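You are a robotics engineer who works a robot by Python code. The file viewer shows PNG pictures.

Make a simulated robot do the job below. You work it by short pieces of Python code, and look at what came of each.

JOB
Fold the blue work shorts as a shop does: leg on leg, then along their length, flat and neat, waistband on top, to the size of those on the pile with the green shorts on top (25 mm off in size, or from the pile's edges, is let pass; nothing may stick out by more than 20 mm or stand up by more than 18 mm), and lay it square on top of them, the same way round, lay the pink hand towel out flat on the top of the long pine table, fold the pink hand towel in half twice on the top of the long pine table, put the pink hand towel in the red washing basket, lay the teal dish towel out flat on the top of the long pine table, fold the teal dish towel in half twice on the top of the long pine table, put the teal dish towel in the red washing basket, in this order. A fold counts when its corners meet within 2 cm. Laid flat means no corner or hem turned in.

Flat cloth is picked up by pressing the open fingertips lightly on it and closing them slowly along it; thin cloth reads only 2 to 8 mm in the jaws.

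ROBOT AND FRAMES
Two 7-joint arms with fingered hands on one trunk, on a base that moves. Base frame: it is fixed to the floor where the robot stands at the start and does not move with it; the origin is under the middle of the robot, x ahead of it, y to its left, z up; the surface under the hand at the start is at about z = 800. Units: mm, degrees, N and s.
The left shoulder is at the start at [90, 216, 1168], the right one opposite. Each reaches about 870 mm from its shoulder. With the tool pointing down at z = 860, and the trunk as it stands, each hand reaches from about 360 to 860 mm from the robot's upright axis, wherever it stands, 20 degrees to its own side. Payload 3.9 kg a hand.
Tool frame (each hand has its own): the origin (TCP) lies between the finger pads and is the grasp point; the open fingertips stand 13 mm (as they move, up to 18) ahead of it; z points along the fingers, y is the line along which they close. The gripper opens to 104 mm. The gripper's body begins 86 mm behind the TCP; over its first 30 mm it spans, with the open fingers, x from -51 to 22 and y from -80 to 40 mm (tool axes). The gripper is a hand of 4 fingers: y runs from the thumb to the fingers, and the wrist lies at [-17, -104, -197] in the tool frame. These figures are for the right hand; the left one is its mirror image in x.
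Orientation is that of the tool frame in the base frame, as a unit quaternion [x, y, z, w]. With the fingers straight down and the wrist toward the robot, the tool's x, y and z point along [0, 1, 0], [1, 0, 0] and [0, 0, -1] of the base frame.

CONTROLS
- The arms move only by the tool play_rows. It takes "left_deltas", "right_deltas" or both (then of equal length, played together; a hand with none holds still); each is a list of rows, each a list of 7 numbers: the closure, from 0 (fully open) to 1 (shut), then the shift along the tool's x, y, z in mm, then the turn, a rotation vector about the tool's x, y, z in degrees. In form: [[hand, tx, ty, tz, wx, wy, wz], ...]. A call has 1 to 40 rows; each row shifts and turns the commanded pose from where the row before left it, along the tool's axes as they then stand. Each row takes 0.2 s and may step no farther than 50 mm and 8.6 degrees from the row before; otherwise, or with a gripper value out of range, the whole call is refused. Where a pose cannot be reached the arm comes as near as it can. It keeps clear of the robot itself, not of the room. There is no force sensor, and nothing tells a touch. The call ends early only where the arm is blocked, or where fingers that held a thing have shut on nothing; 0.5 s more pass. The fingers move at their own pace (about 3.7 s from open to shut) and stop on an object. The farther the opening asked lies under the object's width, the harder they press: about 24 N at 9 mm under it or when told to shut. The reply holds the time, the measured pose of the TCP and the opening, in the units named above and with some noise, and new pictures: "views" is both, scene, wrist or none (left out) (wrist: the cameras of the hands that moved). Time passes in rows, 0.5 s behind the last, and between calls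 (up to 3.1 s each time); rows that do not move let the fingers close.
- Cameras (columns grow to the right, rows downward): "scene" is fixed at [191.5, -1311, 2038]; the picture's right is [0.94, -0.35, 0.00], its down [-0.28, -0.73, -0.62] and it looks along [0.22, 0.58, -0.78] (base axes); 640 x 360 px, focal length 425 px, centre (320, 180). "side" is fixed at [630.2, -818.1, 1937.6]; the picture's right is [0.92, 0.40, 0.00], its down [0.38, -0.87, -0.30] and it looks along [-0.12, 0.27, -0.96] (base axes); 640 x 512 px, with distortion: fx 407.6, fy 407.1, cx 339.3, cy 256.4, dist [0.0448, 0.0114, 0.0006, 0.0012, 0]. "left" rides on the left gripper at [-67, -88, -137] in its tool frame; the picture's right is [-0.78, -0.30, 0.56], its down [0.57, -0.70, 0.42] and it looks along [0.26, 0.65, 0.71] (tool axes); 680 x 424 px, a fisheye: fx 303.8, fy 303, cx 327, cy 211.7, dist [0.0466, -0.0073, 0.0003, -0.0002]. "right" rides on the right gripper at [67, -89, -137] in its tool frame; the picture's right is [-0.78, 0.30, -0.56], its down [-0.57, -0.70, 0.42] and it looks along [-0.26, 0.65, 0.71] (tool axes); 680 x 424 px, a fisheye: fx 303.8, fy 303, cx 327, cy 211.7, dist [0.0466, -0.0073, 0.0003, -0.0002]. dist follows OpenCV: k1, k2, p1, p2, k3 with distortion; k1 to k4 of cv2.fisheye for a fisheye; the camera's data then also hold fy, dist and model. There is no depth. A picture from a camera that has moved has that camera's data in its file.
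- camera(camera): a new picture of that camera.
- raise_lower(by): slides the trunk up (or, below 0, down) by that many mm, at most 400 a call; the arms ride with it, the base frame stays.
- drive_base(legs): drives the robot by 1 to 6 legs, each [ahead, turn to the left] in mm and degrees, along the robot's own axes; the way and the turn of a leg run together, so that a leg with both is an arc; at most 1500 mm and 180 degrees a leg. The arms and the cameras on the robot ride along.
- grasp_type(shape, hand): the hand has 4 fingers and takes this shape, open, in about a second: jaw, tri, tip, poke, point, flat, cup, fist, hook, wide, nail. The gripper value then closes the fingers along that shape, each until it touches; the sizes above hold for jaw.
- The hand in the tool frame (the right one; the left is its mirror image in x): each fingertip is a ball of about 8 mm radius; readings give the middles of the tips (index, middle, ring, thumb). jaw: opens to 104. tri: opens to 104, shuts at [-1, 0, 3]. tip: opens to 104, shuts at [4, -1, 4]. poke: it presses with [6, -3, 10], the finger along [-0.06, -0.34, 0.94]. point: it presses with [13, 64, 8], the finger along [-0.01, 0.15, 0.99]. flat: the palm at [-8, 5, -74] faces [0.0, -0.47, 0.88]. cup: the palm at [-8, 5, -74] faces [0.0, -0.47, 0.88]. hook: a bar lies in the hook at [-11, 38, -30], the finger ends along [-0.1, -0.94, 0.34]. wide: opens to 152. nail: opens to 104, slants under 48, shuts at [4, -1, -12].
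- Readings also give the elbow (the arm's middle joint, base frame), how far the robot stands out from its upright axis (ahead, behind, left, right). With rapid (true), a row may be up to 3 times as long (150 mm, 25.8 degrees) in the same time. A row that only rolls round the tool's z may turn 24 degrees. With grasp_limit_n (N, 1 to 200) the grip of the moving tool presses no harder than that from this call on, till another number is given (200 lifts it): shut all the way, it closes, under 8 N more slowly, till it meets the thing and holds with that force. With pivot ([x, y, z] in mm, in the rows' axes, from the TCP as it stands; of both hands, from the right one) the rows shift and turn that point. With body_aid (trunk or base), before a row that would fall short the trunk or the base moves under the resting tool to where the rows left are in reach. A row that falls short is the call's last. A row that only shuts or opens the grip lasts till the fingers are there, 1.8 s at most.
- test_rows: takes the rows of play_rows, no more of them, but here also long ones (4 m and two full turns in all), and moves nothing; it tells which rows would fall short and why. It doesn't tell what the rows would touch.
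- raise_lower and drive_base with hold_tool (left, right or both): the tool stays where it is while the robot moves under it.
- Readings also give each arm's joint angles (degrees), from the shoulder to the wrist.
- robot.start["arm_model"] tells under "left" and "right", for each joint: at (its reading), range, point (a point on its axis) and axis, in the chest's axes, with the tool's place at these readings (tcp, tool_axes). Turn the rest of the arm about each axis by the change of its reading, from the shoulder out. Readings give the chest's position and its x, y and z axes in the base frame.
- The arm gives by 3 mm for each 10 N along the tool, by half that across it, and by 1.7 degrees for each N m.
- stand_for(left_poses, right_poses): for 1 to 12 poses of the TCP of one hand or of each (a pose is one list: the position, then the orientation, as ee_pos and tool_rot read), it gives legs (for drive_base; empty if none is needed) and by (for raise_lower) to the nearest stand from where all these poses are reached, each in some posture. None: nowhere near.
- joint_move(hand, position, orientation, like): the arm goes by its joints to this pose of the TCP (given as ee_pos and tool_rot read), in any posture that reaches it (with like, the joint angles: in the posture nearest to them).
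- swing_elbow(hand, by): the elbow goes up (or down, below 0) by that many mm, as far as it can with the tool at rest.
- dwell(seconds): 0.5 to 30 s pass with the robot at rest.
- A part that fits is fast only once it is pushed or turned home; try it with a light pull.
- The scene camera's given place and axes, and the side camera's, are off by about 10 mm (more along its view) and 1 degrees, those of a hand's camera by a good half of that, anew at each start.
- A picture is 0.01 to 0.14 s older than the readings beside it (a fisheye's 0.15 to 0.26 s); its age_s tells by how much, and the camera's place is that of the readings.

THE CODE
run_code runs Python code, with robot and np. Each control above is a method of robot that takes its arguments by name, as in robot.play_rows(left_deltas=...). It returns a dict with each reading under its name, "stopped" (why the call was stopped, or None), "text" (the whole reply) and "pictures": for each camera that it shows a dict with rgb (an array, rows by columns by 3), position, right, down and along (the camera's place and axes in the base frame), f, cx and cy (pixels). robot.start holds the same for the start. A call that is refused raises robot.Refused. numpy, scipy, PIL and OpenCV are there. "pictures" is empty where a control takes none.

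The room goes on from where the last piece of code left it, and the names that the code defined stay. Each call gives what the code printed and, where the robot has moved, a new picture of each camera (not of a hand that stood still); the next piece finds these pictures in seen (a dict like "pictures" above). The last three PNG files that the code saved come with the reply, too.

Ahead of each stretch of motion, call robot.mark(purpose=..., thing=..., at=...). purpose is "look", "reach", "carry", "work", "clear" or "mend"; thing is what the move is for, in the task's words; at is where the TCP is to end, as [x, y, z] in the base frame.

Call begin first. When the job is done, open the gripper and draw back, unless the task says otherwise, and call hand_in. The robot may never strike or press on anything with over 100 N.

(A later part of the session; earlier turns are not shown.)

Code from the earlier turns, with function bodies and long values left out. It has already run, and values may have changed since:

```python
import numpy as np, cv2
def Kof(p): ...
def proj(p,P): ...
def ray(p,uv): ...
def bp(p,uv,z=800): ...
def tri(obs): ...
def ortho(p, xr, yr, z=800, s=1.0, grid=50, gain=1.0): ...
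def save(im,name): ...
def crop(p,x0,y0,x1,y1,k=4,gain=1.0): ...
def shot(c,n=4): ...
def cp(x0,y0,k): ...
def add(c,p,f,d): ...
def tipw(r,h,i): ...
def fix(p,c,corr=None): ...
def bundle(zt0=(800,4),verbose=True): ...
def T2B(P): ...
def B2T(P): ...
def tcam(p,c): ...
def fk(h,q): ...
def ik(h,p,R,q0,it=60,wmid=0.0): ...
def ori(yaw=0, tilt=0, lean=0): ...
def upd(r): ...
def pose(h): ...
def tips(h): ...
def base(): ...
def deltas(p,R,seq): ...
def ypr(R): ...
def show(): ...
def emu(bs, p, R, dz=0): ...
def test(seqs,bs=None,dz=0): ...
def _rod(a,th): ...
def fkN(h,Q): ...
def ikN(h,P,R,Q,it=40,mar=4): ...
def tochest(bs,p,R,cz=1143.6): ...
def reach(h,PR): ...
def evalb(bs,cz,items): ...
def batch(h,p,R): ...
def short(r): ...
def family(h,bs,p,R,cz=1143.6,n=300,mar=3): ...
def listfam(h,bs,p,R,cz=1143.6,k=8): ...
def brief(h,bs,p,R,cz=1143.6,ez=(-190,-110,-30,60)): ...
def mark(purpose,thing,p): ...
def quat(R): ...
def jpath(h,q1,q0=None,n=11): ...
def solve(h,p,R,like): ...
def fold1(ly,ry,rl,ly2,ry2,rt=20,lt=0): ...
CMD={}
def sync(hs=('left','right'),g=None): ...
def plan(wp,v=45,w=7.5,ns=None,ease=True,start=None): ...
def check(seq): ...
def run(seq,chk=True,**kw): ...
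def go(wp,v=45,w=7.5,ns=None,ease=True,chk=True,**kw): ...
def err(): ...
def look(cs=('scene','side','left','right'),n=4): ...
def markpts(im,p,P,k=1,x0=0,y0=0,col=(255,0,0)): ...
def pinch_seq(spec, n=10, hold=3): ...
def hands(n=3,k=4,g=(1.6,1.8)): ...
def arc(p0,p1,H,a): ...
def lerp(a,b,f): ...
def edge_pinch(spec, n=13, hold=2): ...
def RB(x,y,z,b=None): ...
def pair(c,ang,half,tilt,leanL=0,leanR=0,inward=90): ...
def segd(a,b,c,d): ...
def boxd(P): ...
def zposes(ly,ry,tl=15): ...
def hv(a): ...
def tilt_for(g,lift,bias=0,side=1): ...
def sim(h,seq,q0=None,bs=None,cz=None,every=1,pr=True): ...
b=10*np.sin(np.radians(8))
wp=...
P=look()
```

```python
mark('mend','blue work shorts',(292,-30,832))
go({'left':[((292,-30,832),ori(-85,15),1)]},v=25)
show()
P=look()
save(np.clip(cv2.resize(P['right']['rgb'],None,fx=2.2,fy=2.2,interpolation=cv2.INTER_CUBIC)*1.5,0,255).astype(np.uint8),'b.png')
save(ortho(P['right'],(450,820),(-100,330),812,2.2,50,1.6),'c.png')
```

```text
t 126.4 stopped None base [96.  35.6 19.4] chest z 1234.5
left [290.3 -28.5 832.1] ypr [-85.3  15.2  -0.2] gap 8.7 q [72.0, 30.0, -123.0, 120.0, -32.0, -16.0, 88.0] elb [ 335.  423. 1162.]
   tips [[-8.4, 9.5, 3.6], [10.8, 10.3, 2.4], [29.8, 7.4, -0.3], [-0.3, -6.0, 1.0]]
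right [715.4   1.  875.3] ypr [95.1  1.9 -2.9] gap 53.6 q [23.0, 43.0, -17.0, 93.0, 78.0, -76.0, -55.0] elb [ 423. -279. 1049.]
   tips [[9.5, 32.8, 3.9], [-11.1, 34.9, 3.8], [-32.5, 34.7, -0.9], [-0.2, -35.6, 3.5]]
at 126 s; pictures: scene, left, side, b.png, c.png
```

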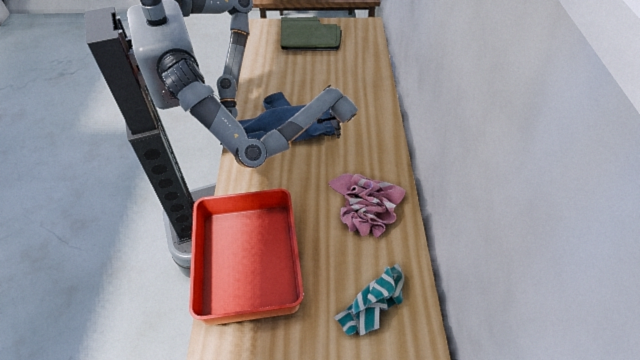

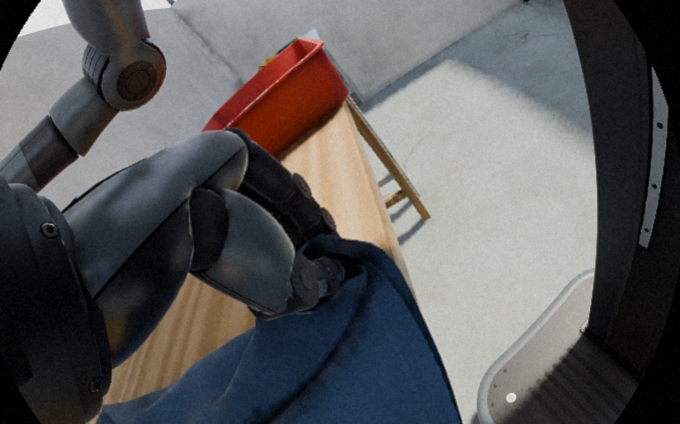

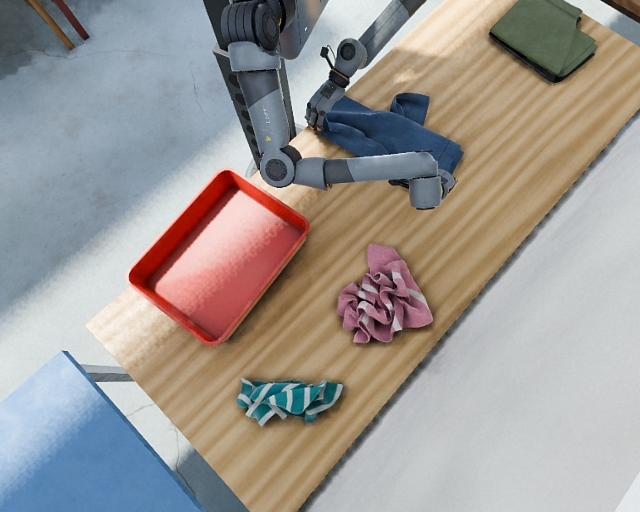

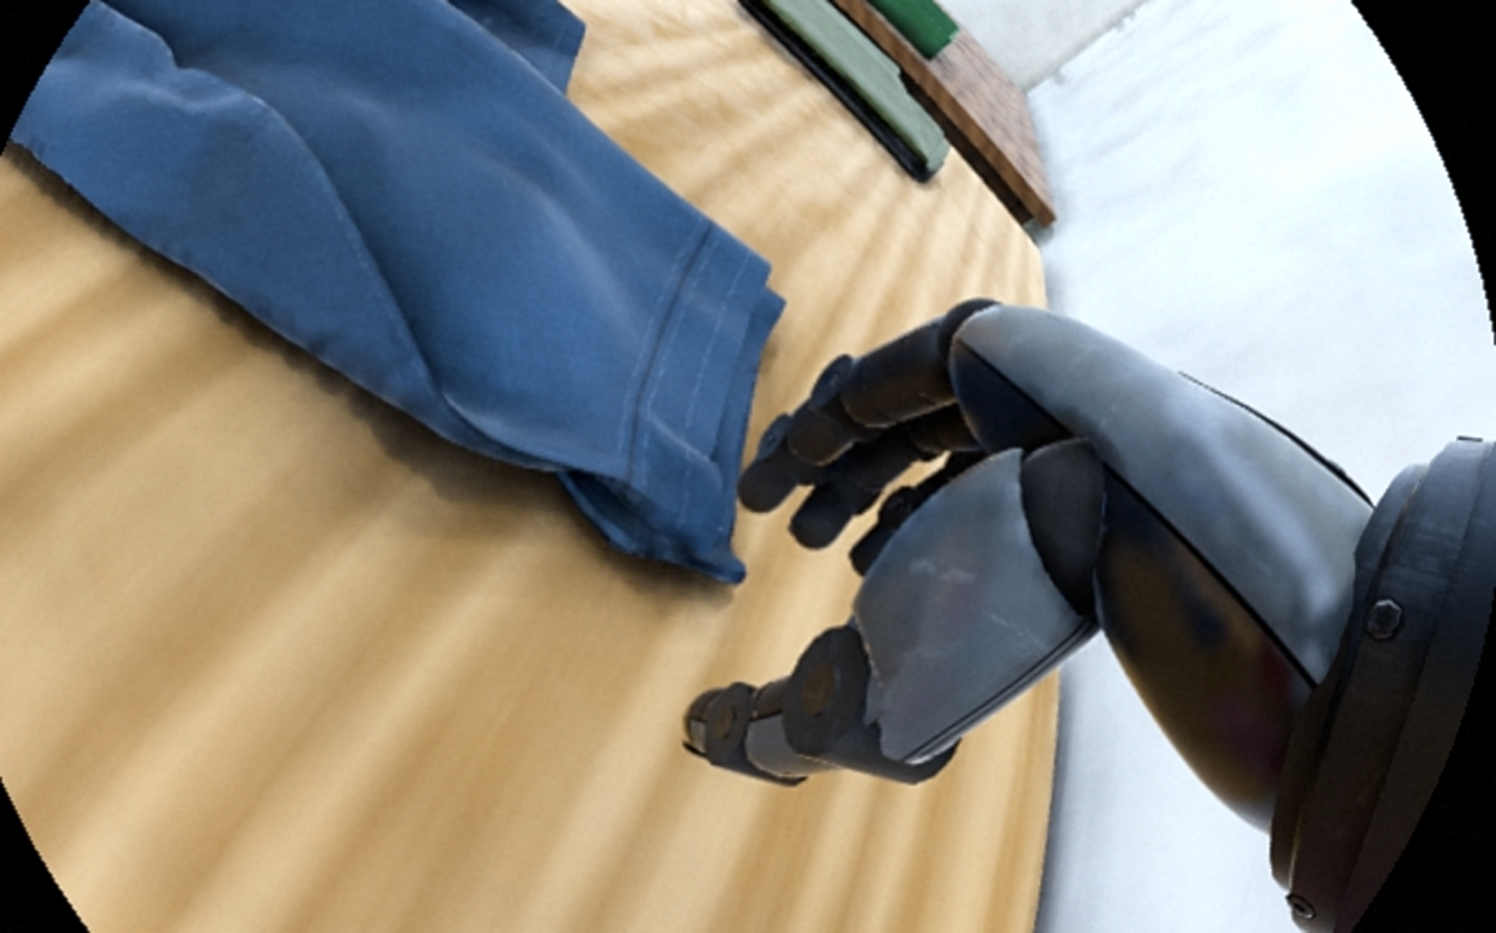

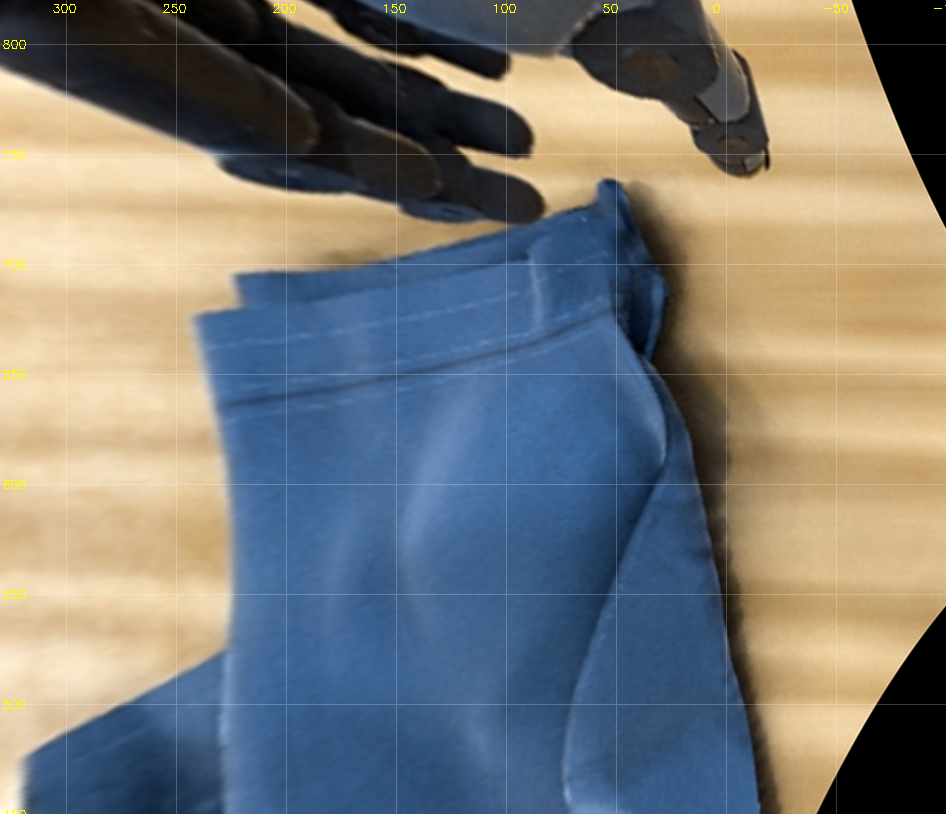

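```python
mark('reach','blue work shorts',(664,236,868))
wp={'left':[((292,-30,836),ori(-85,15),0.72),((300,-30,885),ori(-85,12),0.55),((450,90,930),ori(-82,6,8),0.5),((664,236,868),ori(-78,3,12),0.5)]}
s=plan(wp,v=45,ns=[4,2,0,0]); sim('left',s['left'],every=4)
print(check(s), check(plan({'left':wp['left']+[((664,236,810),ori(-78,3,12),0.5)]})))
```

```text
0 [292. -30. 832.] e 0.0 [73, 29, -124, 120, -31, -17, 88] el [ 342.  421. 1162.] wr [296. 123. 995.] box 109.0
4 [292. -30. 835.] e 0.0 [73, 29, -124, 120, -31, -17, 88] el [ 343.  421. 1164.] wr [296. 123. 998.] box 107.0
8 [314. -21. 898.] e 0.0 [92, 30, -124, 130, -19, -19, 91] el [ 367.  404. 1260.] wr [ 313.  119. 1072.] box 102.0
12 [446.  87. 930.] e 0.0 [99, 49, -124, 122, -19, 2, 87] el [ 314.  466. 1321.] wr [ 421.  210. 1115.] box 234.0
16 [567. 173. 912.] e 0.0 [92, 50, -119, 99, -17, 19, 79] el [ 311.  477. 1289.] wr [ 530.  287. 1100.] box 363.0
20 [664. 236. 868.] e 0.0 [83, 39, -115, 70, -11, 32, 70] el [ 337.  450. 1231.] wr [ 618.  343. 1058.] box 464.0
None None
at 126 s; pictures: scene, side
```

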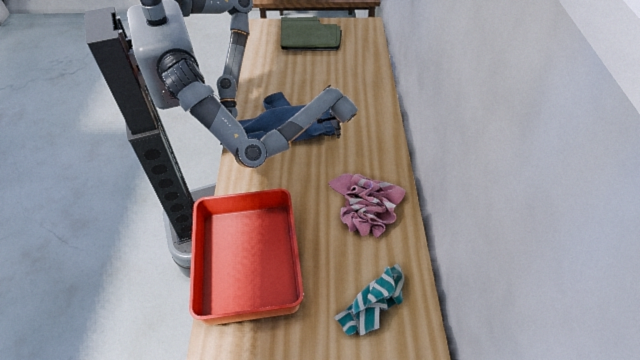

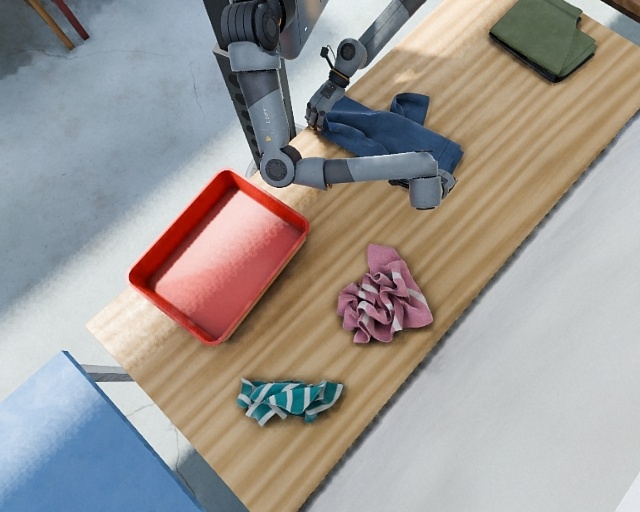

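```python
wp={'left':[((291,-36,836),ori(-85,15),0.72),((296,-48,890),ori(-85,12),0.6),((450,90,935),ori(-82,6,8),0.5),((664,236,868),ori(-78,3,12),0.5)]}
go(wp,v=45,ns=[4,2,0,0]); err()
P=look()
save(np.hstack([ortho(P['side'],(250,820),(-200,450),805,1.3,50,1.4),ortho(P['scene'],(250,820),(-200,450),805,1.3,50,1.4)]),'a.png')
big=lambda c,k=2.2,g=1.5: np.clip(cv2.resize(P[c]['rgb'],None,fx=k,fy=k,interpolation=cv2.INTER_CUBIC)*g,0,255).astype(np.uint8)
save(big('left'),'b.png'); save(big('right'),'c.png')
```

```text
left cmd [664. 236. 868.] g 0.50 err [-0.8  1.  -0.1] rot [-0.2 -0.1  0.1] gap 50.5 
    tipsT [[661.6, 202.6, 864.3], [680.6, 207.0, 868.3], [699.7, 210.5, 876.4], [657.3, 271.2, 863.6]] 
    tool [[-9.2, 33.2, 3.5], [10.7, 32.8, 3.7], [31.3, 33.5, -0.2], [0.3, -34.9, 2.6]]
right cmd [715.   0. 875.] g 0.47 err [0.5 0.7 0.3] rot [ 0.2 -0.  -0.1] gap 53.6 
    tipsT [[703.3, 32.6, 871.9], [723.6, 36.5, 873.2], [744.7, 38.1, 879.0], [719.1, -34.6, 870.7]] 
    tool [[9.5, 32.8, 3.9], [-11.1, 34.9, 3.8], [-32.5, 34.7, -0.9], [-0.2, -35.6, 3.5]]
at 131 s; pictures: scene, left, side, a.png, b.png, c.png
```

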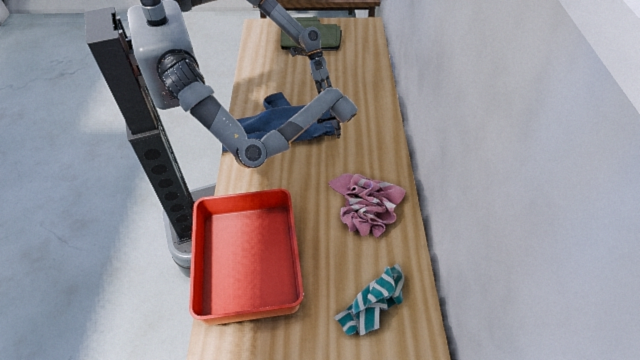

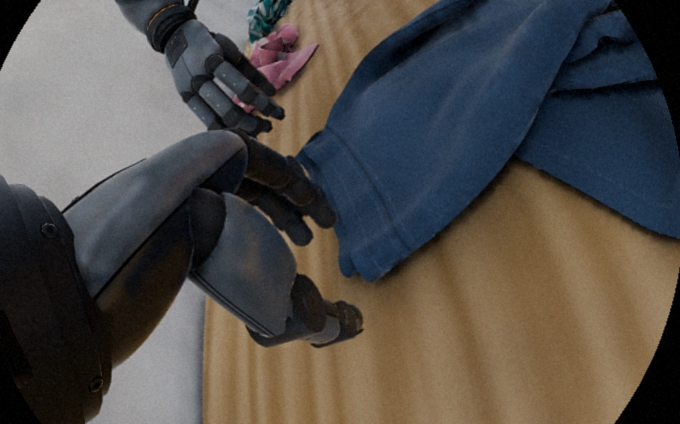

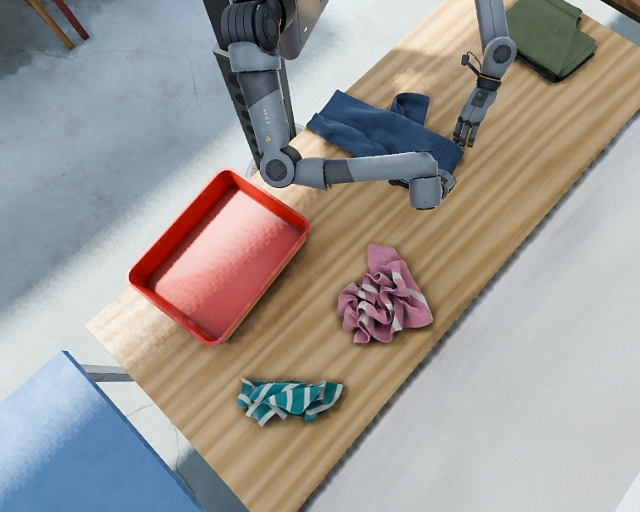

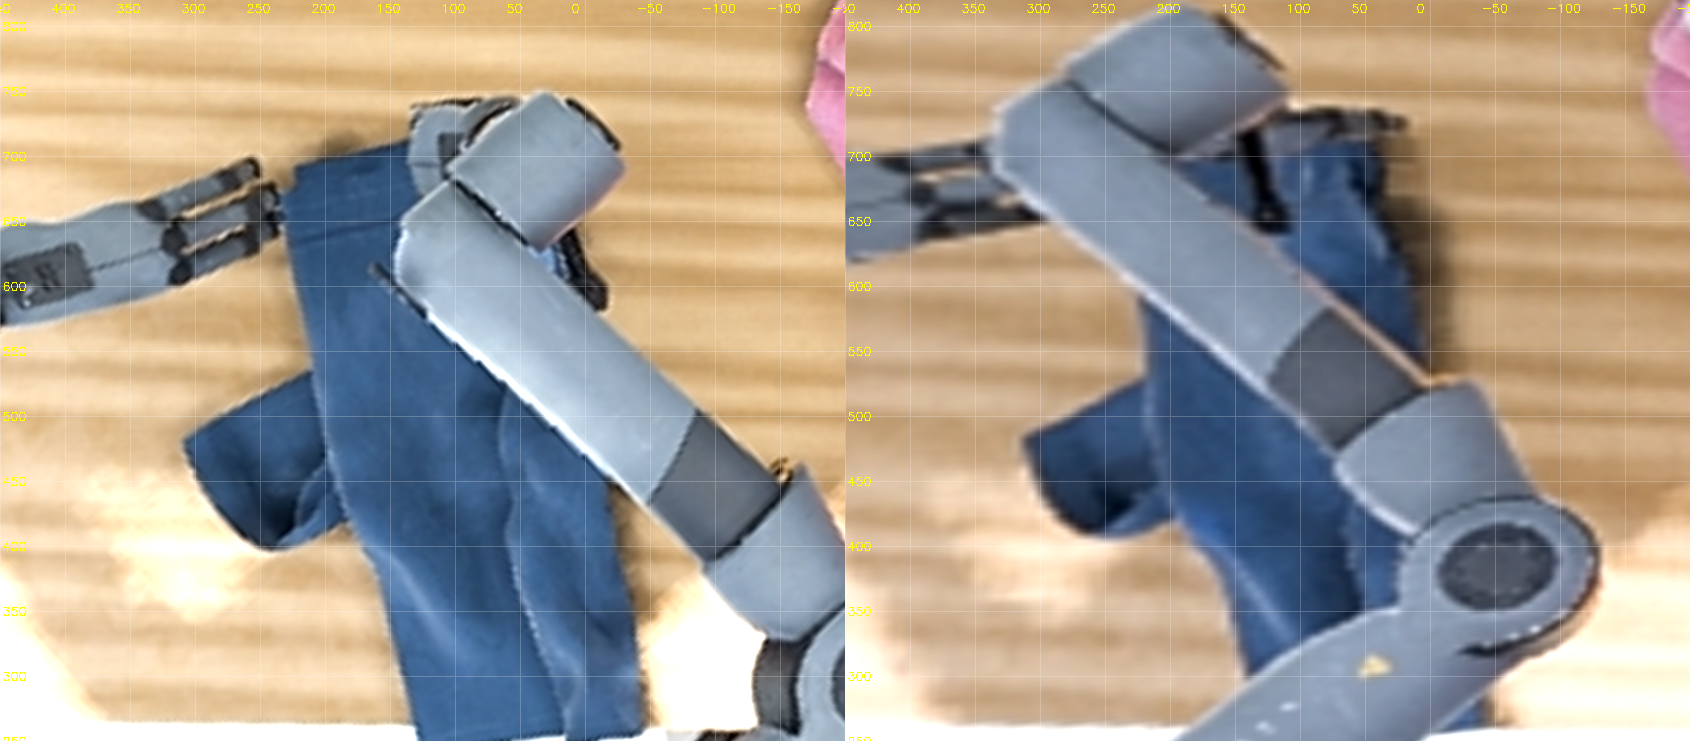

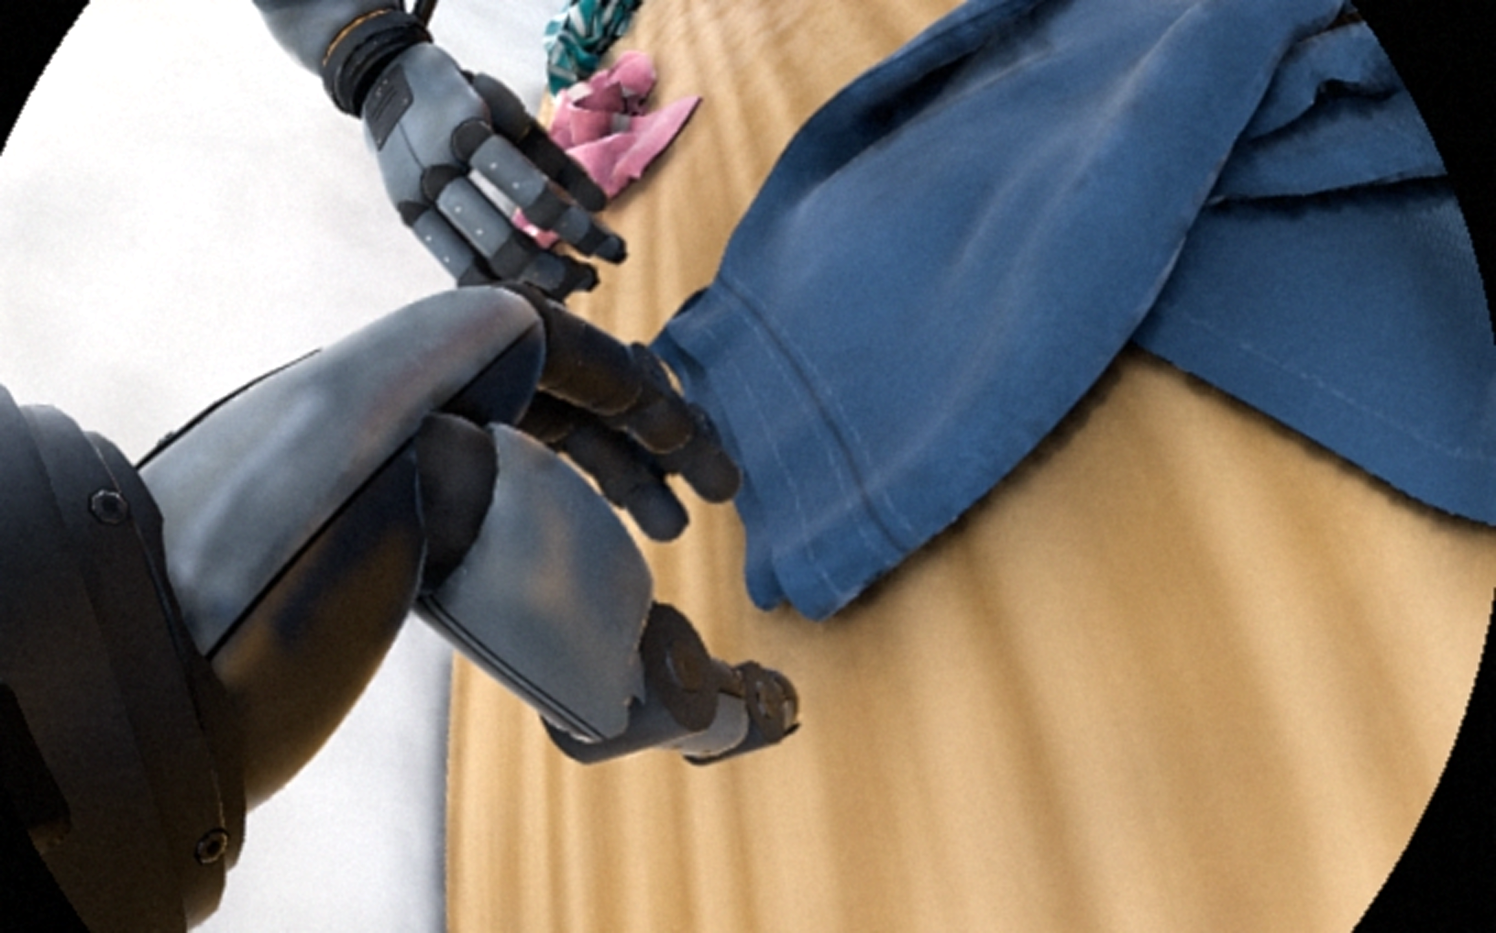

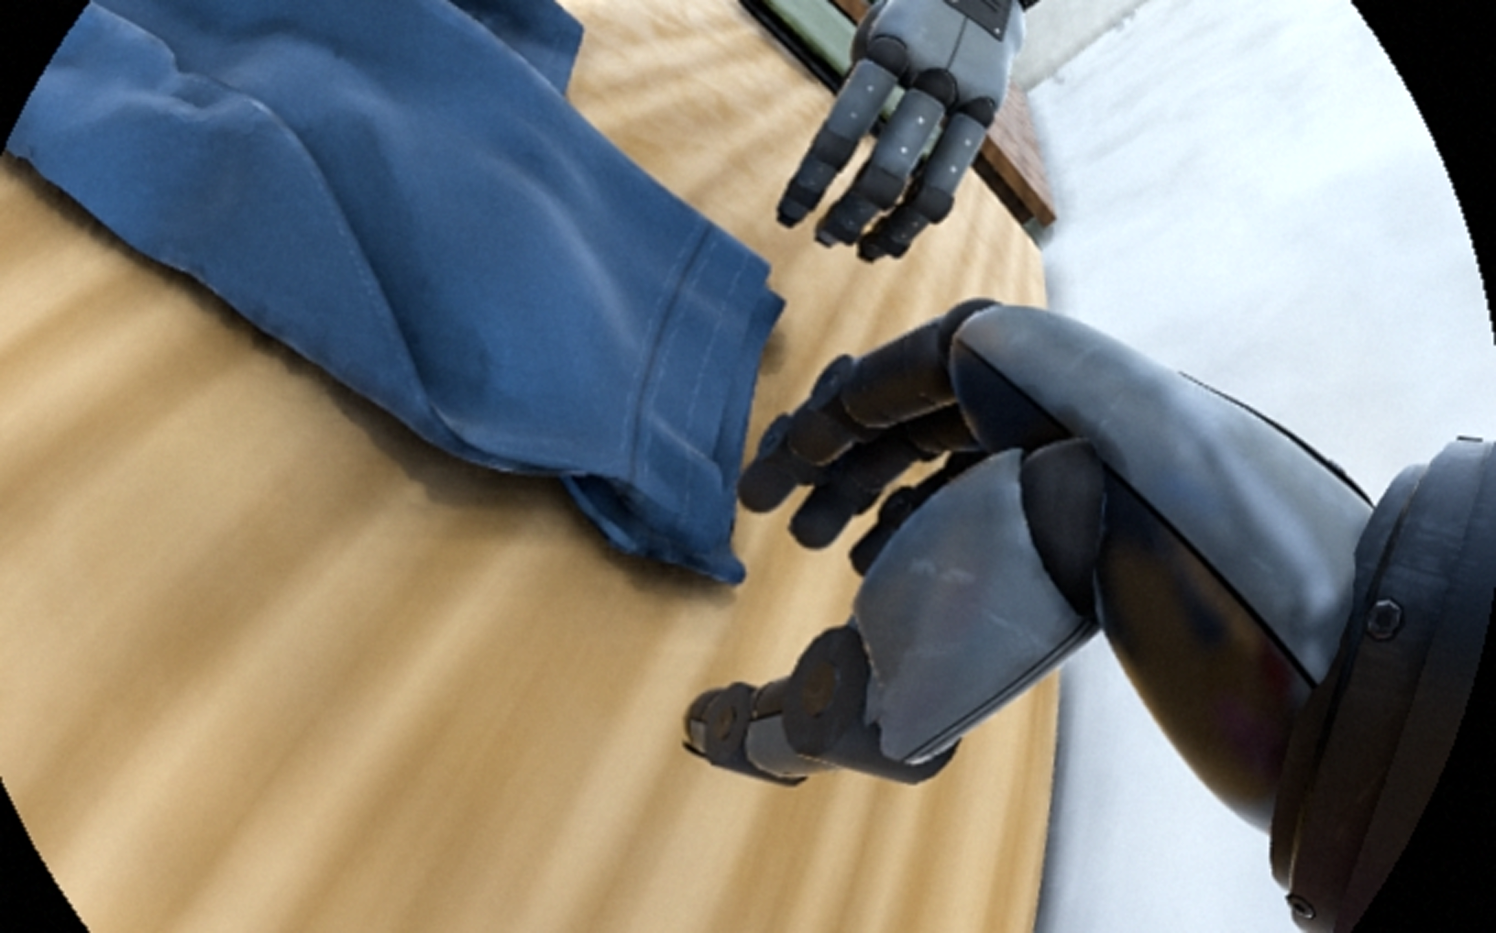

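```python
save(np.hstack([crop(P['left'],280,110,430,300,5,1.9),crop(P['right'],230,90,380,280,5,1.7)]),'a.png')
save(np.hstack([ortho(P['left'],(580,780),(-10,290),808,3,20,1.9),ortho(P['right'],(580,780),(-10,290),808,3,20,1.7)]),'b.png')
```

```text
at 131 s; pictures: a.png, b.png
```

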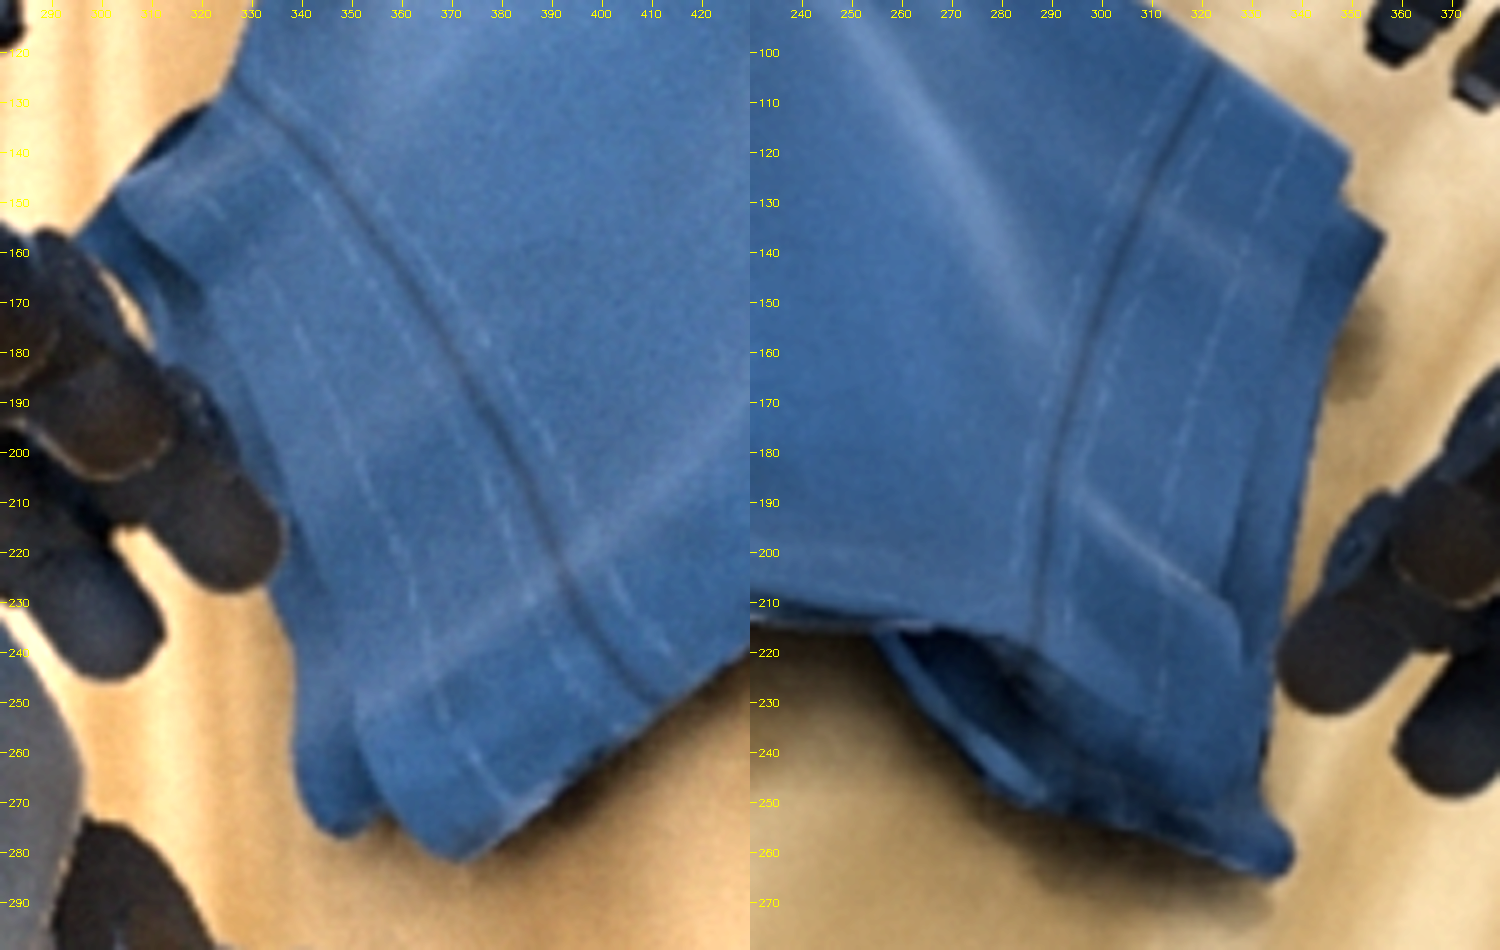

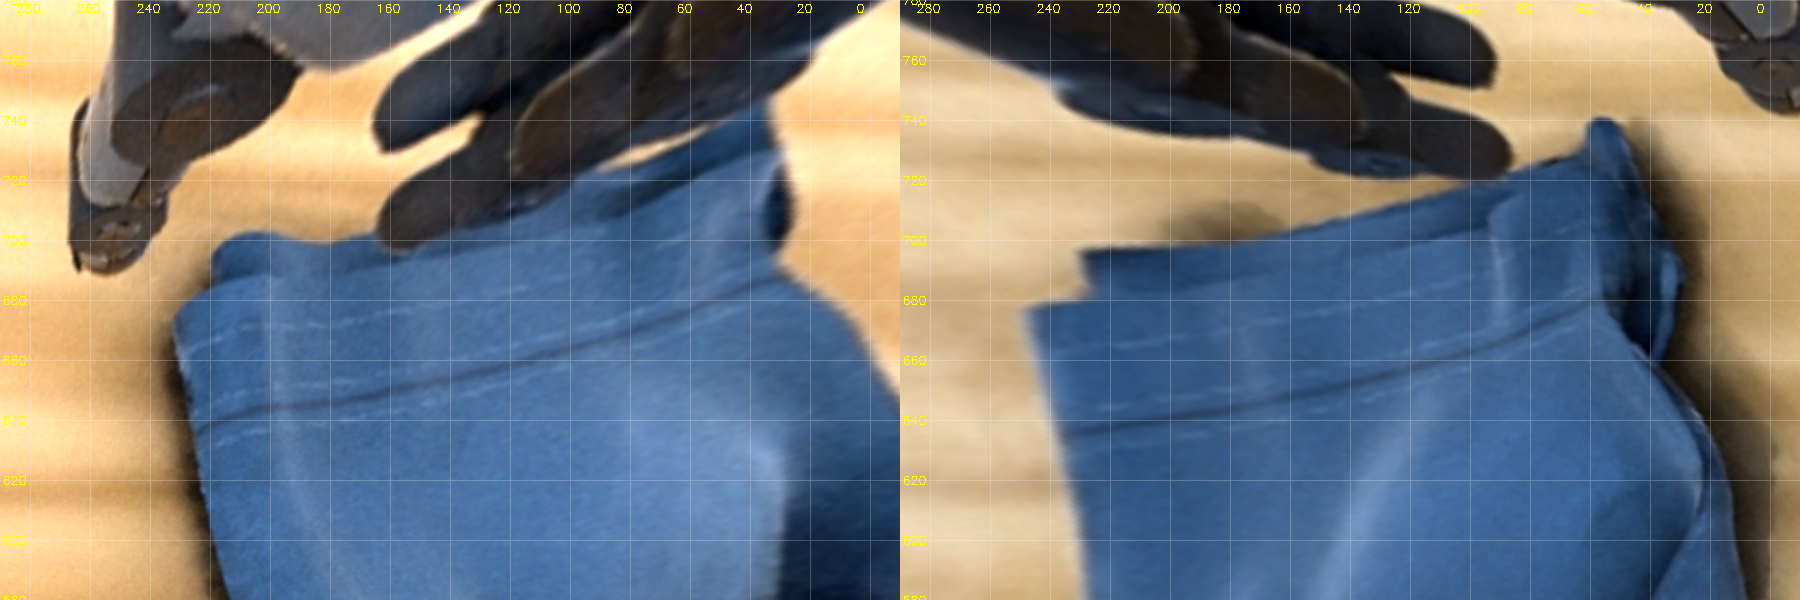

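```python
lL,lR=6,-3; bL=10*np.sin(np.radians(lL)); bR=10*np.sin(np.radians(-lR))
pL=np.array([661,225,812.]); pR=np.array([706,45,815.])
RL=ori(-78,tilt_for(0.6,2.5,bL),lL); RR=ori(110,tilt_for(0.47,2.5,bR),lR)
mark('reach','blue work shorts',pR)
wp={'left':[(pL+[0,0,32],RL,0.6),(pL,RL,0.6)],'right':[(pR+[0,0,32],RR,0.47),(pR,RR,0.47)]}
go(wp,v=25); err(); show()
D=hands()
```

```text
left cmd [661. 225. 812.] g 0.60 err [-1.1  0.2  2.7] rot [-0.4 -0.1  0.1] gap 42.3 
    tipsT [[657.4, 196.3, 813.0], [676.7, 200.6, 814.0], [697.0, 203.5, 820.5], [654.5, 252.7, 808.9]] 
    tool [[-8.5, 27.6, 3.0], [11.2, 27.3, 4.0], [32.3, 29.0, -0.2], [-0.2, -28.4, 3.6]]
right cmd [706.  45. 815.] g 0.47 err [-0.5  1.   2.9] rot [-0.1 -0.1 -0.2] gap 53.9 
    tipsT [[685.3, 73.7, 815.2], [703.9, 82.8, 816.5], [723.8, 89.7, 822.4], [718.2, 13.0, 812.6]] 
    tool [[9.5, 32.8, 3.9], [-11.1, 34.9, 3.8], [-32.5, 34.7, -0.9], [-0.2, -35.6, 3.5]]
t 133.1 stopped None base [96.  35.6 19.4] chest z 1233.4
left [659.9 225.2 814.7] ypr [-78.1   4.4   5.9] gap 42.3 q [76.0, 30.0, -116.0, 55.0, -7.0, 40.0, 68.0] elb [ 346.  418. 1182.]
   tips [[-8.5, 27.6, 3.0], [11.2, 27.3, 4.0], [32.3, 29.0, -0.2], [-0.2, -28.4, 3.6]]
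right [705.5  46.  817.9] ypr [110.2   3.   -3.1] gap 53.9 q [30.0, 35.0, -24.0, 78.0, 81.0, -78.0, -74.0] elb [ 445. -229. 1043.]
   tips [[9.5, 32.8, 3.9], [-11.1, 34.9, 3.8], [-32.5, 34.7, -0.9], [-0.2, -35.6, 3.5]]
at 133 s; pictures: scene, right, left, side, h.png
```

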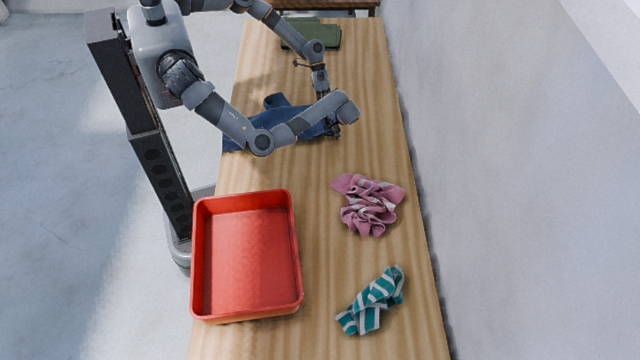

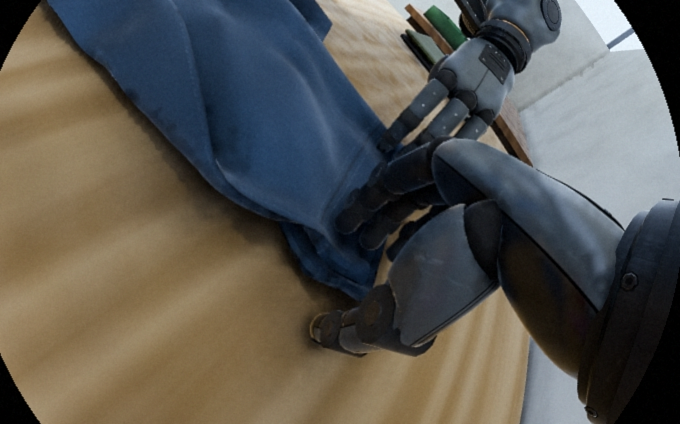

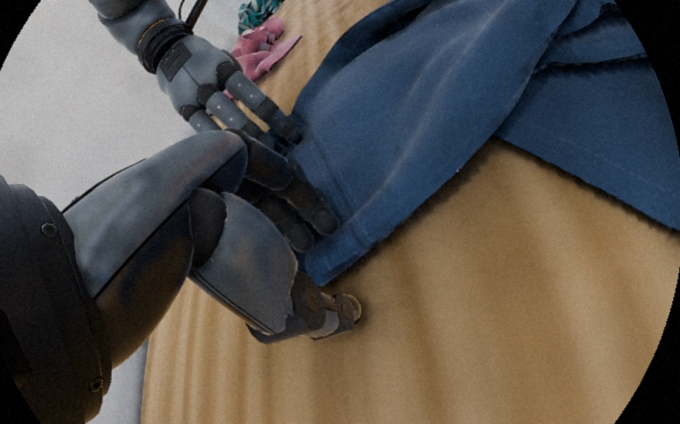

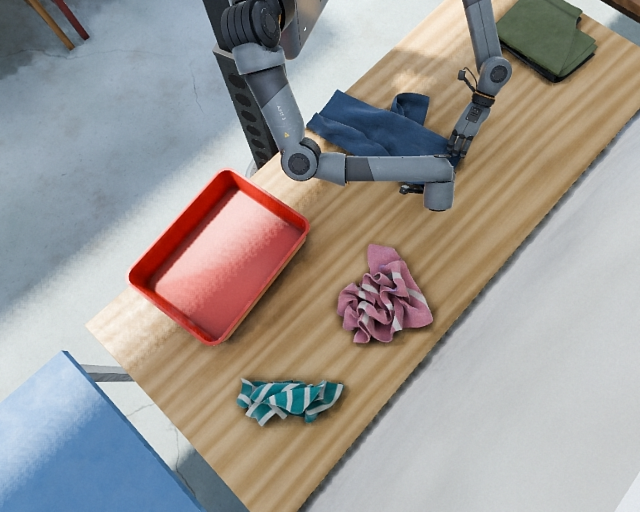

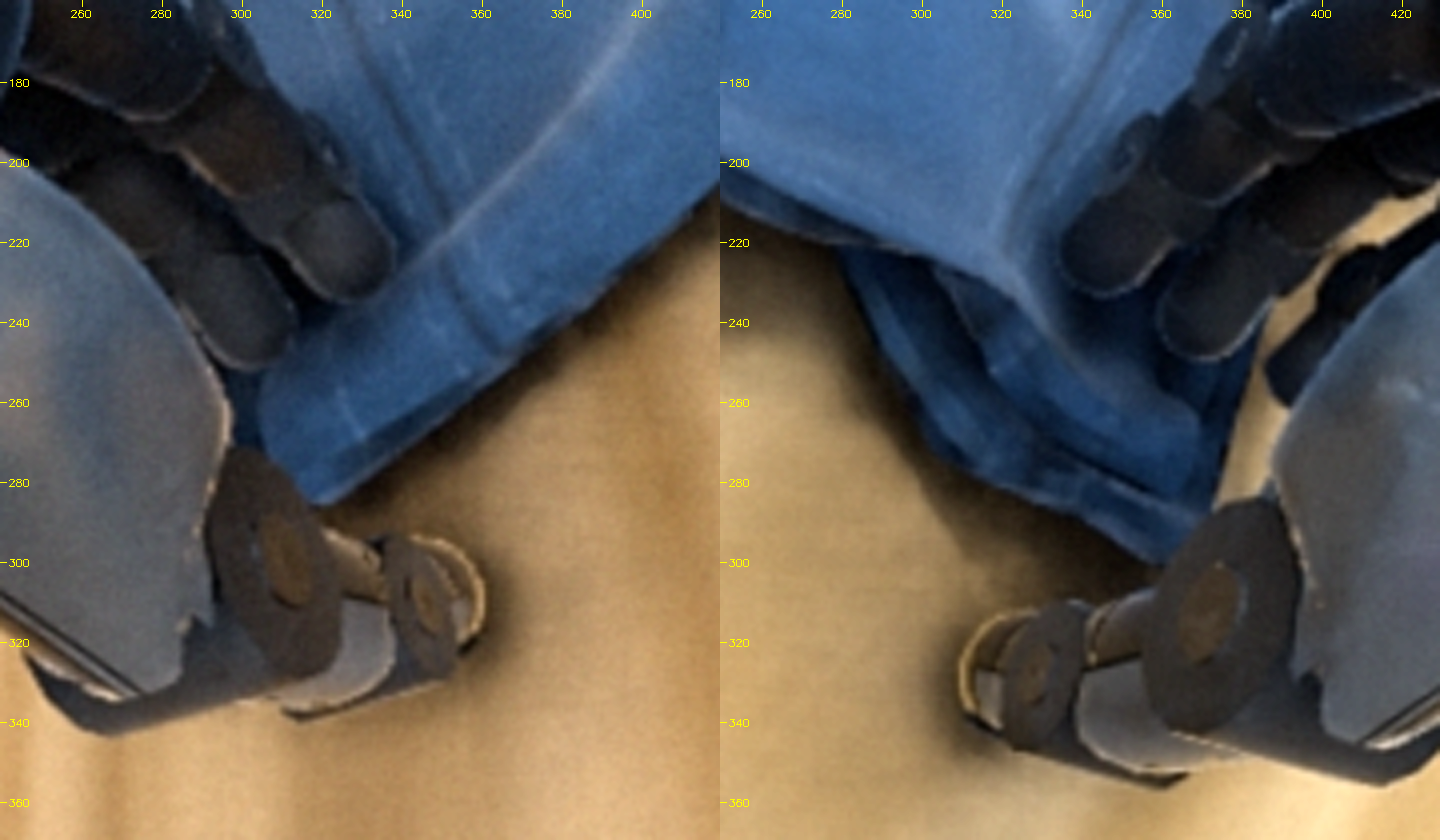

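```python
mark('reach','blue work shorts',(697,68,816))
SEQ=edge_pinch({'left':dict(yaw=-78,side=1,lift=2.8,lean=lL,bias=bL,dz=0.8,keep=1),'right':dict(yaw=110,side=1,lift=2.5,lean=lR,bias=bR,dz=0.8,keep=0.9)},n=12)
run({h:s[:8] for h,s in SEQ.items()},grasp_limit_n=15); err()
D=hands()
```

```text
left cmd [663.8 211.7 812.8] g 0.87 err [-1.5  0.3  1.6] rot [-0.3 -0.2  0.1] gap 14.8 
    tipsT [[657.0, 197.2, 812.7], [676.6, 200.5, 814.0], [693.6, 206.9, 819.1], [660.4, 216.8, 813.5]] 
    tool [[-8.4, 13.1, 2.8], [11.5, 13.8, 3.6], [29.9, 11.5, 0.0], [-1.0, -5.2, 0.0]]
right cmd [700.5  60.2 815.8] g 0.82 err [-0.3  1.1  2. ] rot [-0.1  0.  -0.4] gap 21.2 
    tipsT [[687.0, 72.6, 816.6], [704.4, 82.3, 816.7], [723.7, 85.4, 820.8], [703.1, 49.2, 815.4]] 
    tool [[8.5, 15.0, 2.3], [-11.2, 17.9, 3.5], [-30.5, 14.4, 0.1], [1.6, -12.6, 1.0]]
at 135 s; pictures: scene, right, left, side, h.png
```

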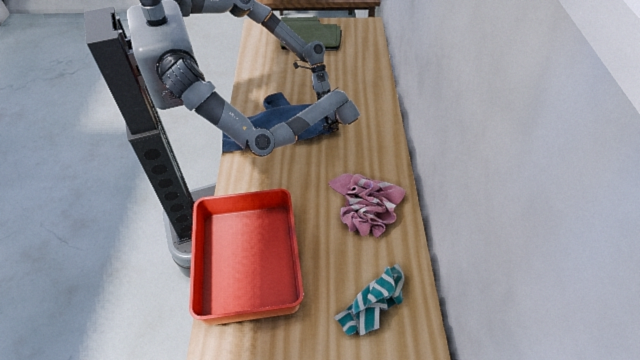

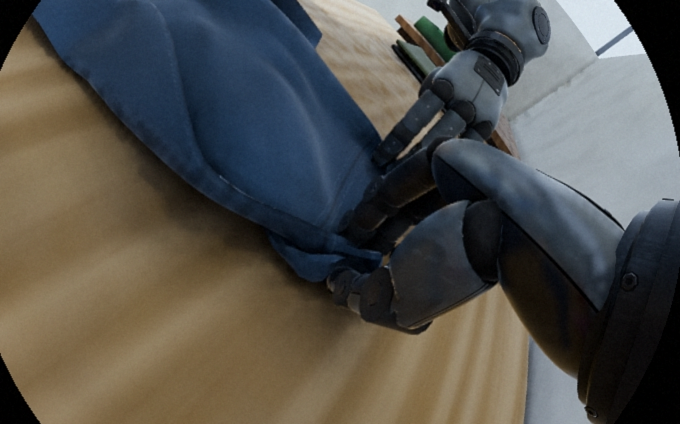

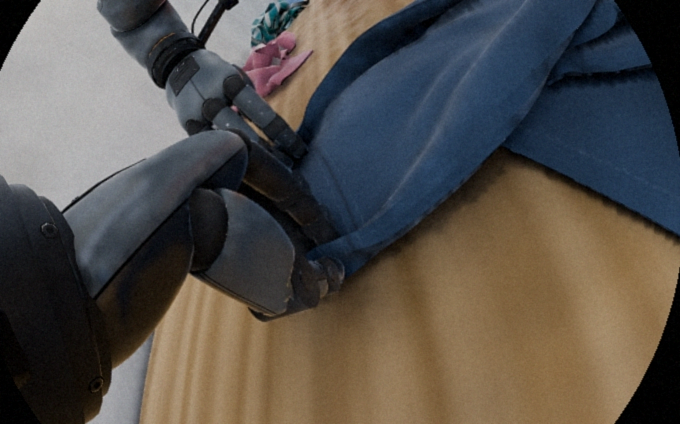

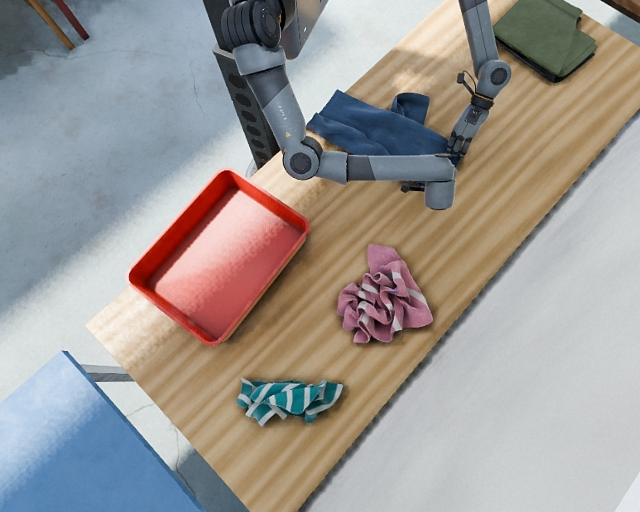

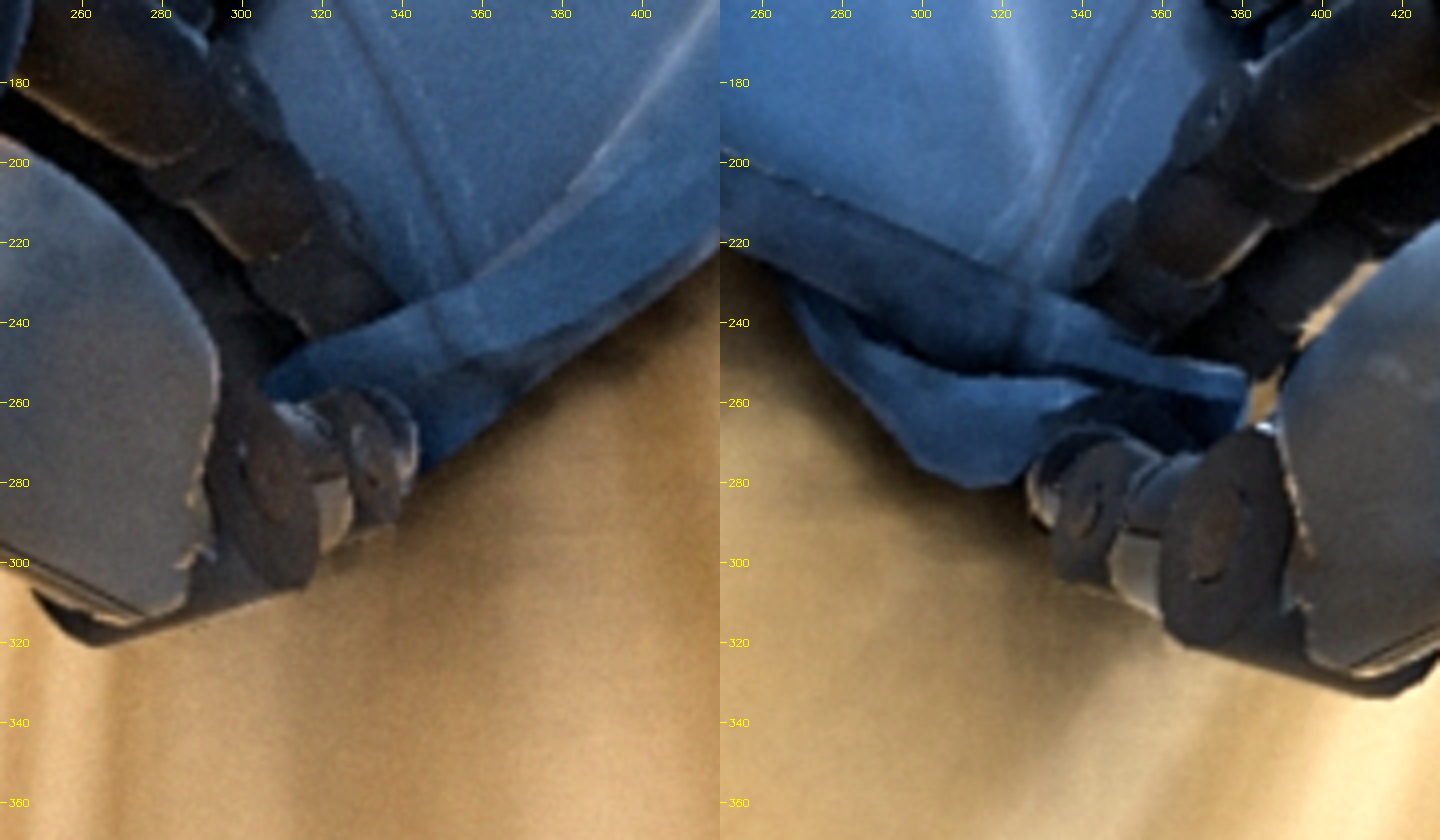

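```python
cL,cR=CMD['left'][0],CMD['right'][0]
wp={'left':[(cL+hv(-78)*2+[0,0,0.5],ori(-78,20,lL),0.94),(cL+hv(-78)*4+[0,0,1],ori(-78,22,lL),1),(cL+hv(-78)*4+[0,0,1],ori(-78,22,lL),1)],
    'right':[(cR+hv(110)*4+[0,0,0.3],ori(110,17,lR),0.92),(cR+hv(110)*7+[0,0,0.8],ori(110,20,lR),1),(cR+hv(110)*7+[0,0,0.8],ori(110,20,lR),1)]}
go(wp,ns=[2,2,2],ease=False); err()
D=hands()
```

```text
left cmd [664.7 207.8 813.8] g 1.00 err [-1.9  1.5  0.1] rot [ 0.2 -0.1 -0. ] gap 6.7 
    tipsT [[657.6, 196.8, 814.0], [674.9, 200.9, 816.5], [693.1, 208.6, 819.8], [661.9, 214.4, 810.7]] 
    tool [[-7.6, 10.6, 3.3], [10.4, 10.5, 2.5], [30.0, 7.5, -0.1], [-0.1, -6.0, 1.0]]
right cmd [698.1  66.8 816.6] g 1.00 err [-0.1  0.2  1. ] rot [-0.   0.2  0. ] gap 7.5 
    tipsT [[687.0, 74.6, 817.2], [704.6, 81.7, 818.3], [724.1, 83.0, 821.3], [699.6, 60.2, 813.5]] 
    tool [[7.7, 10.2, 3.7], [-11.3, 10.8, 3.8], [-30.2, 6.4, -0.1], [1.0, -7.9, 1.4]]
at 137 s; pictures: scene, right, left, side, h.png
```

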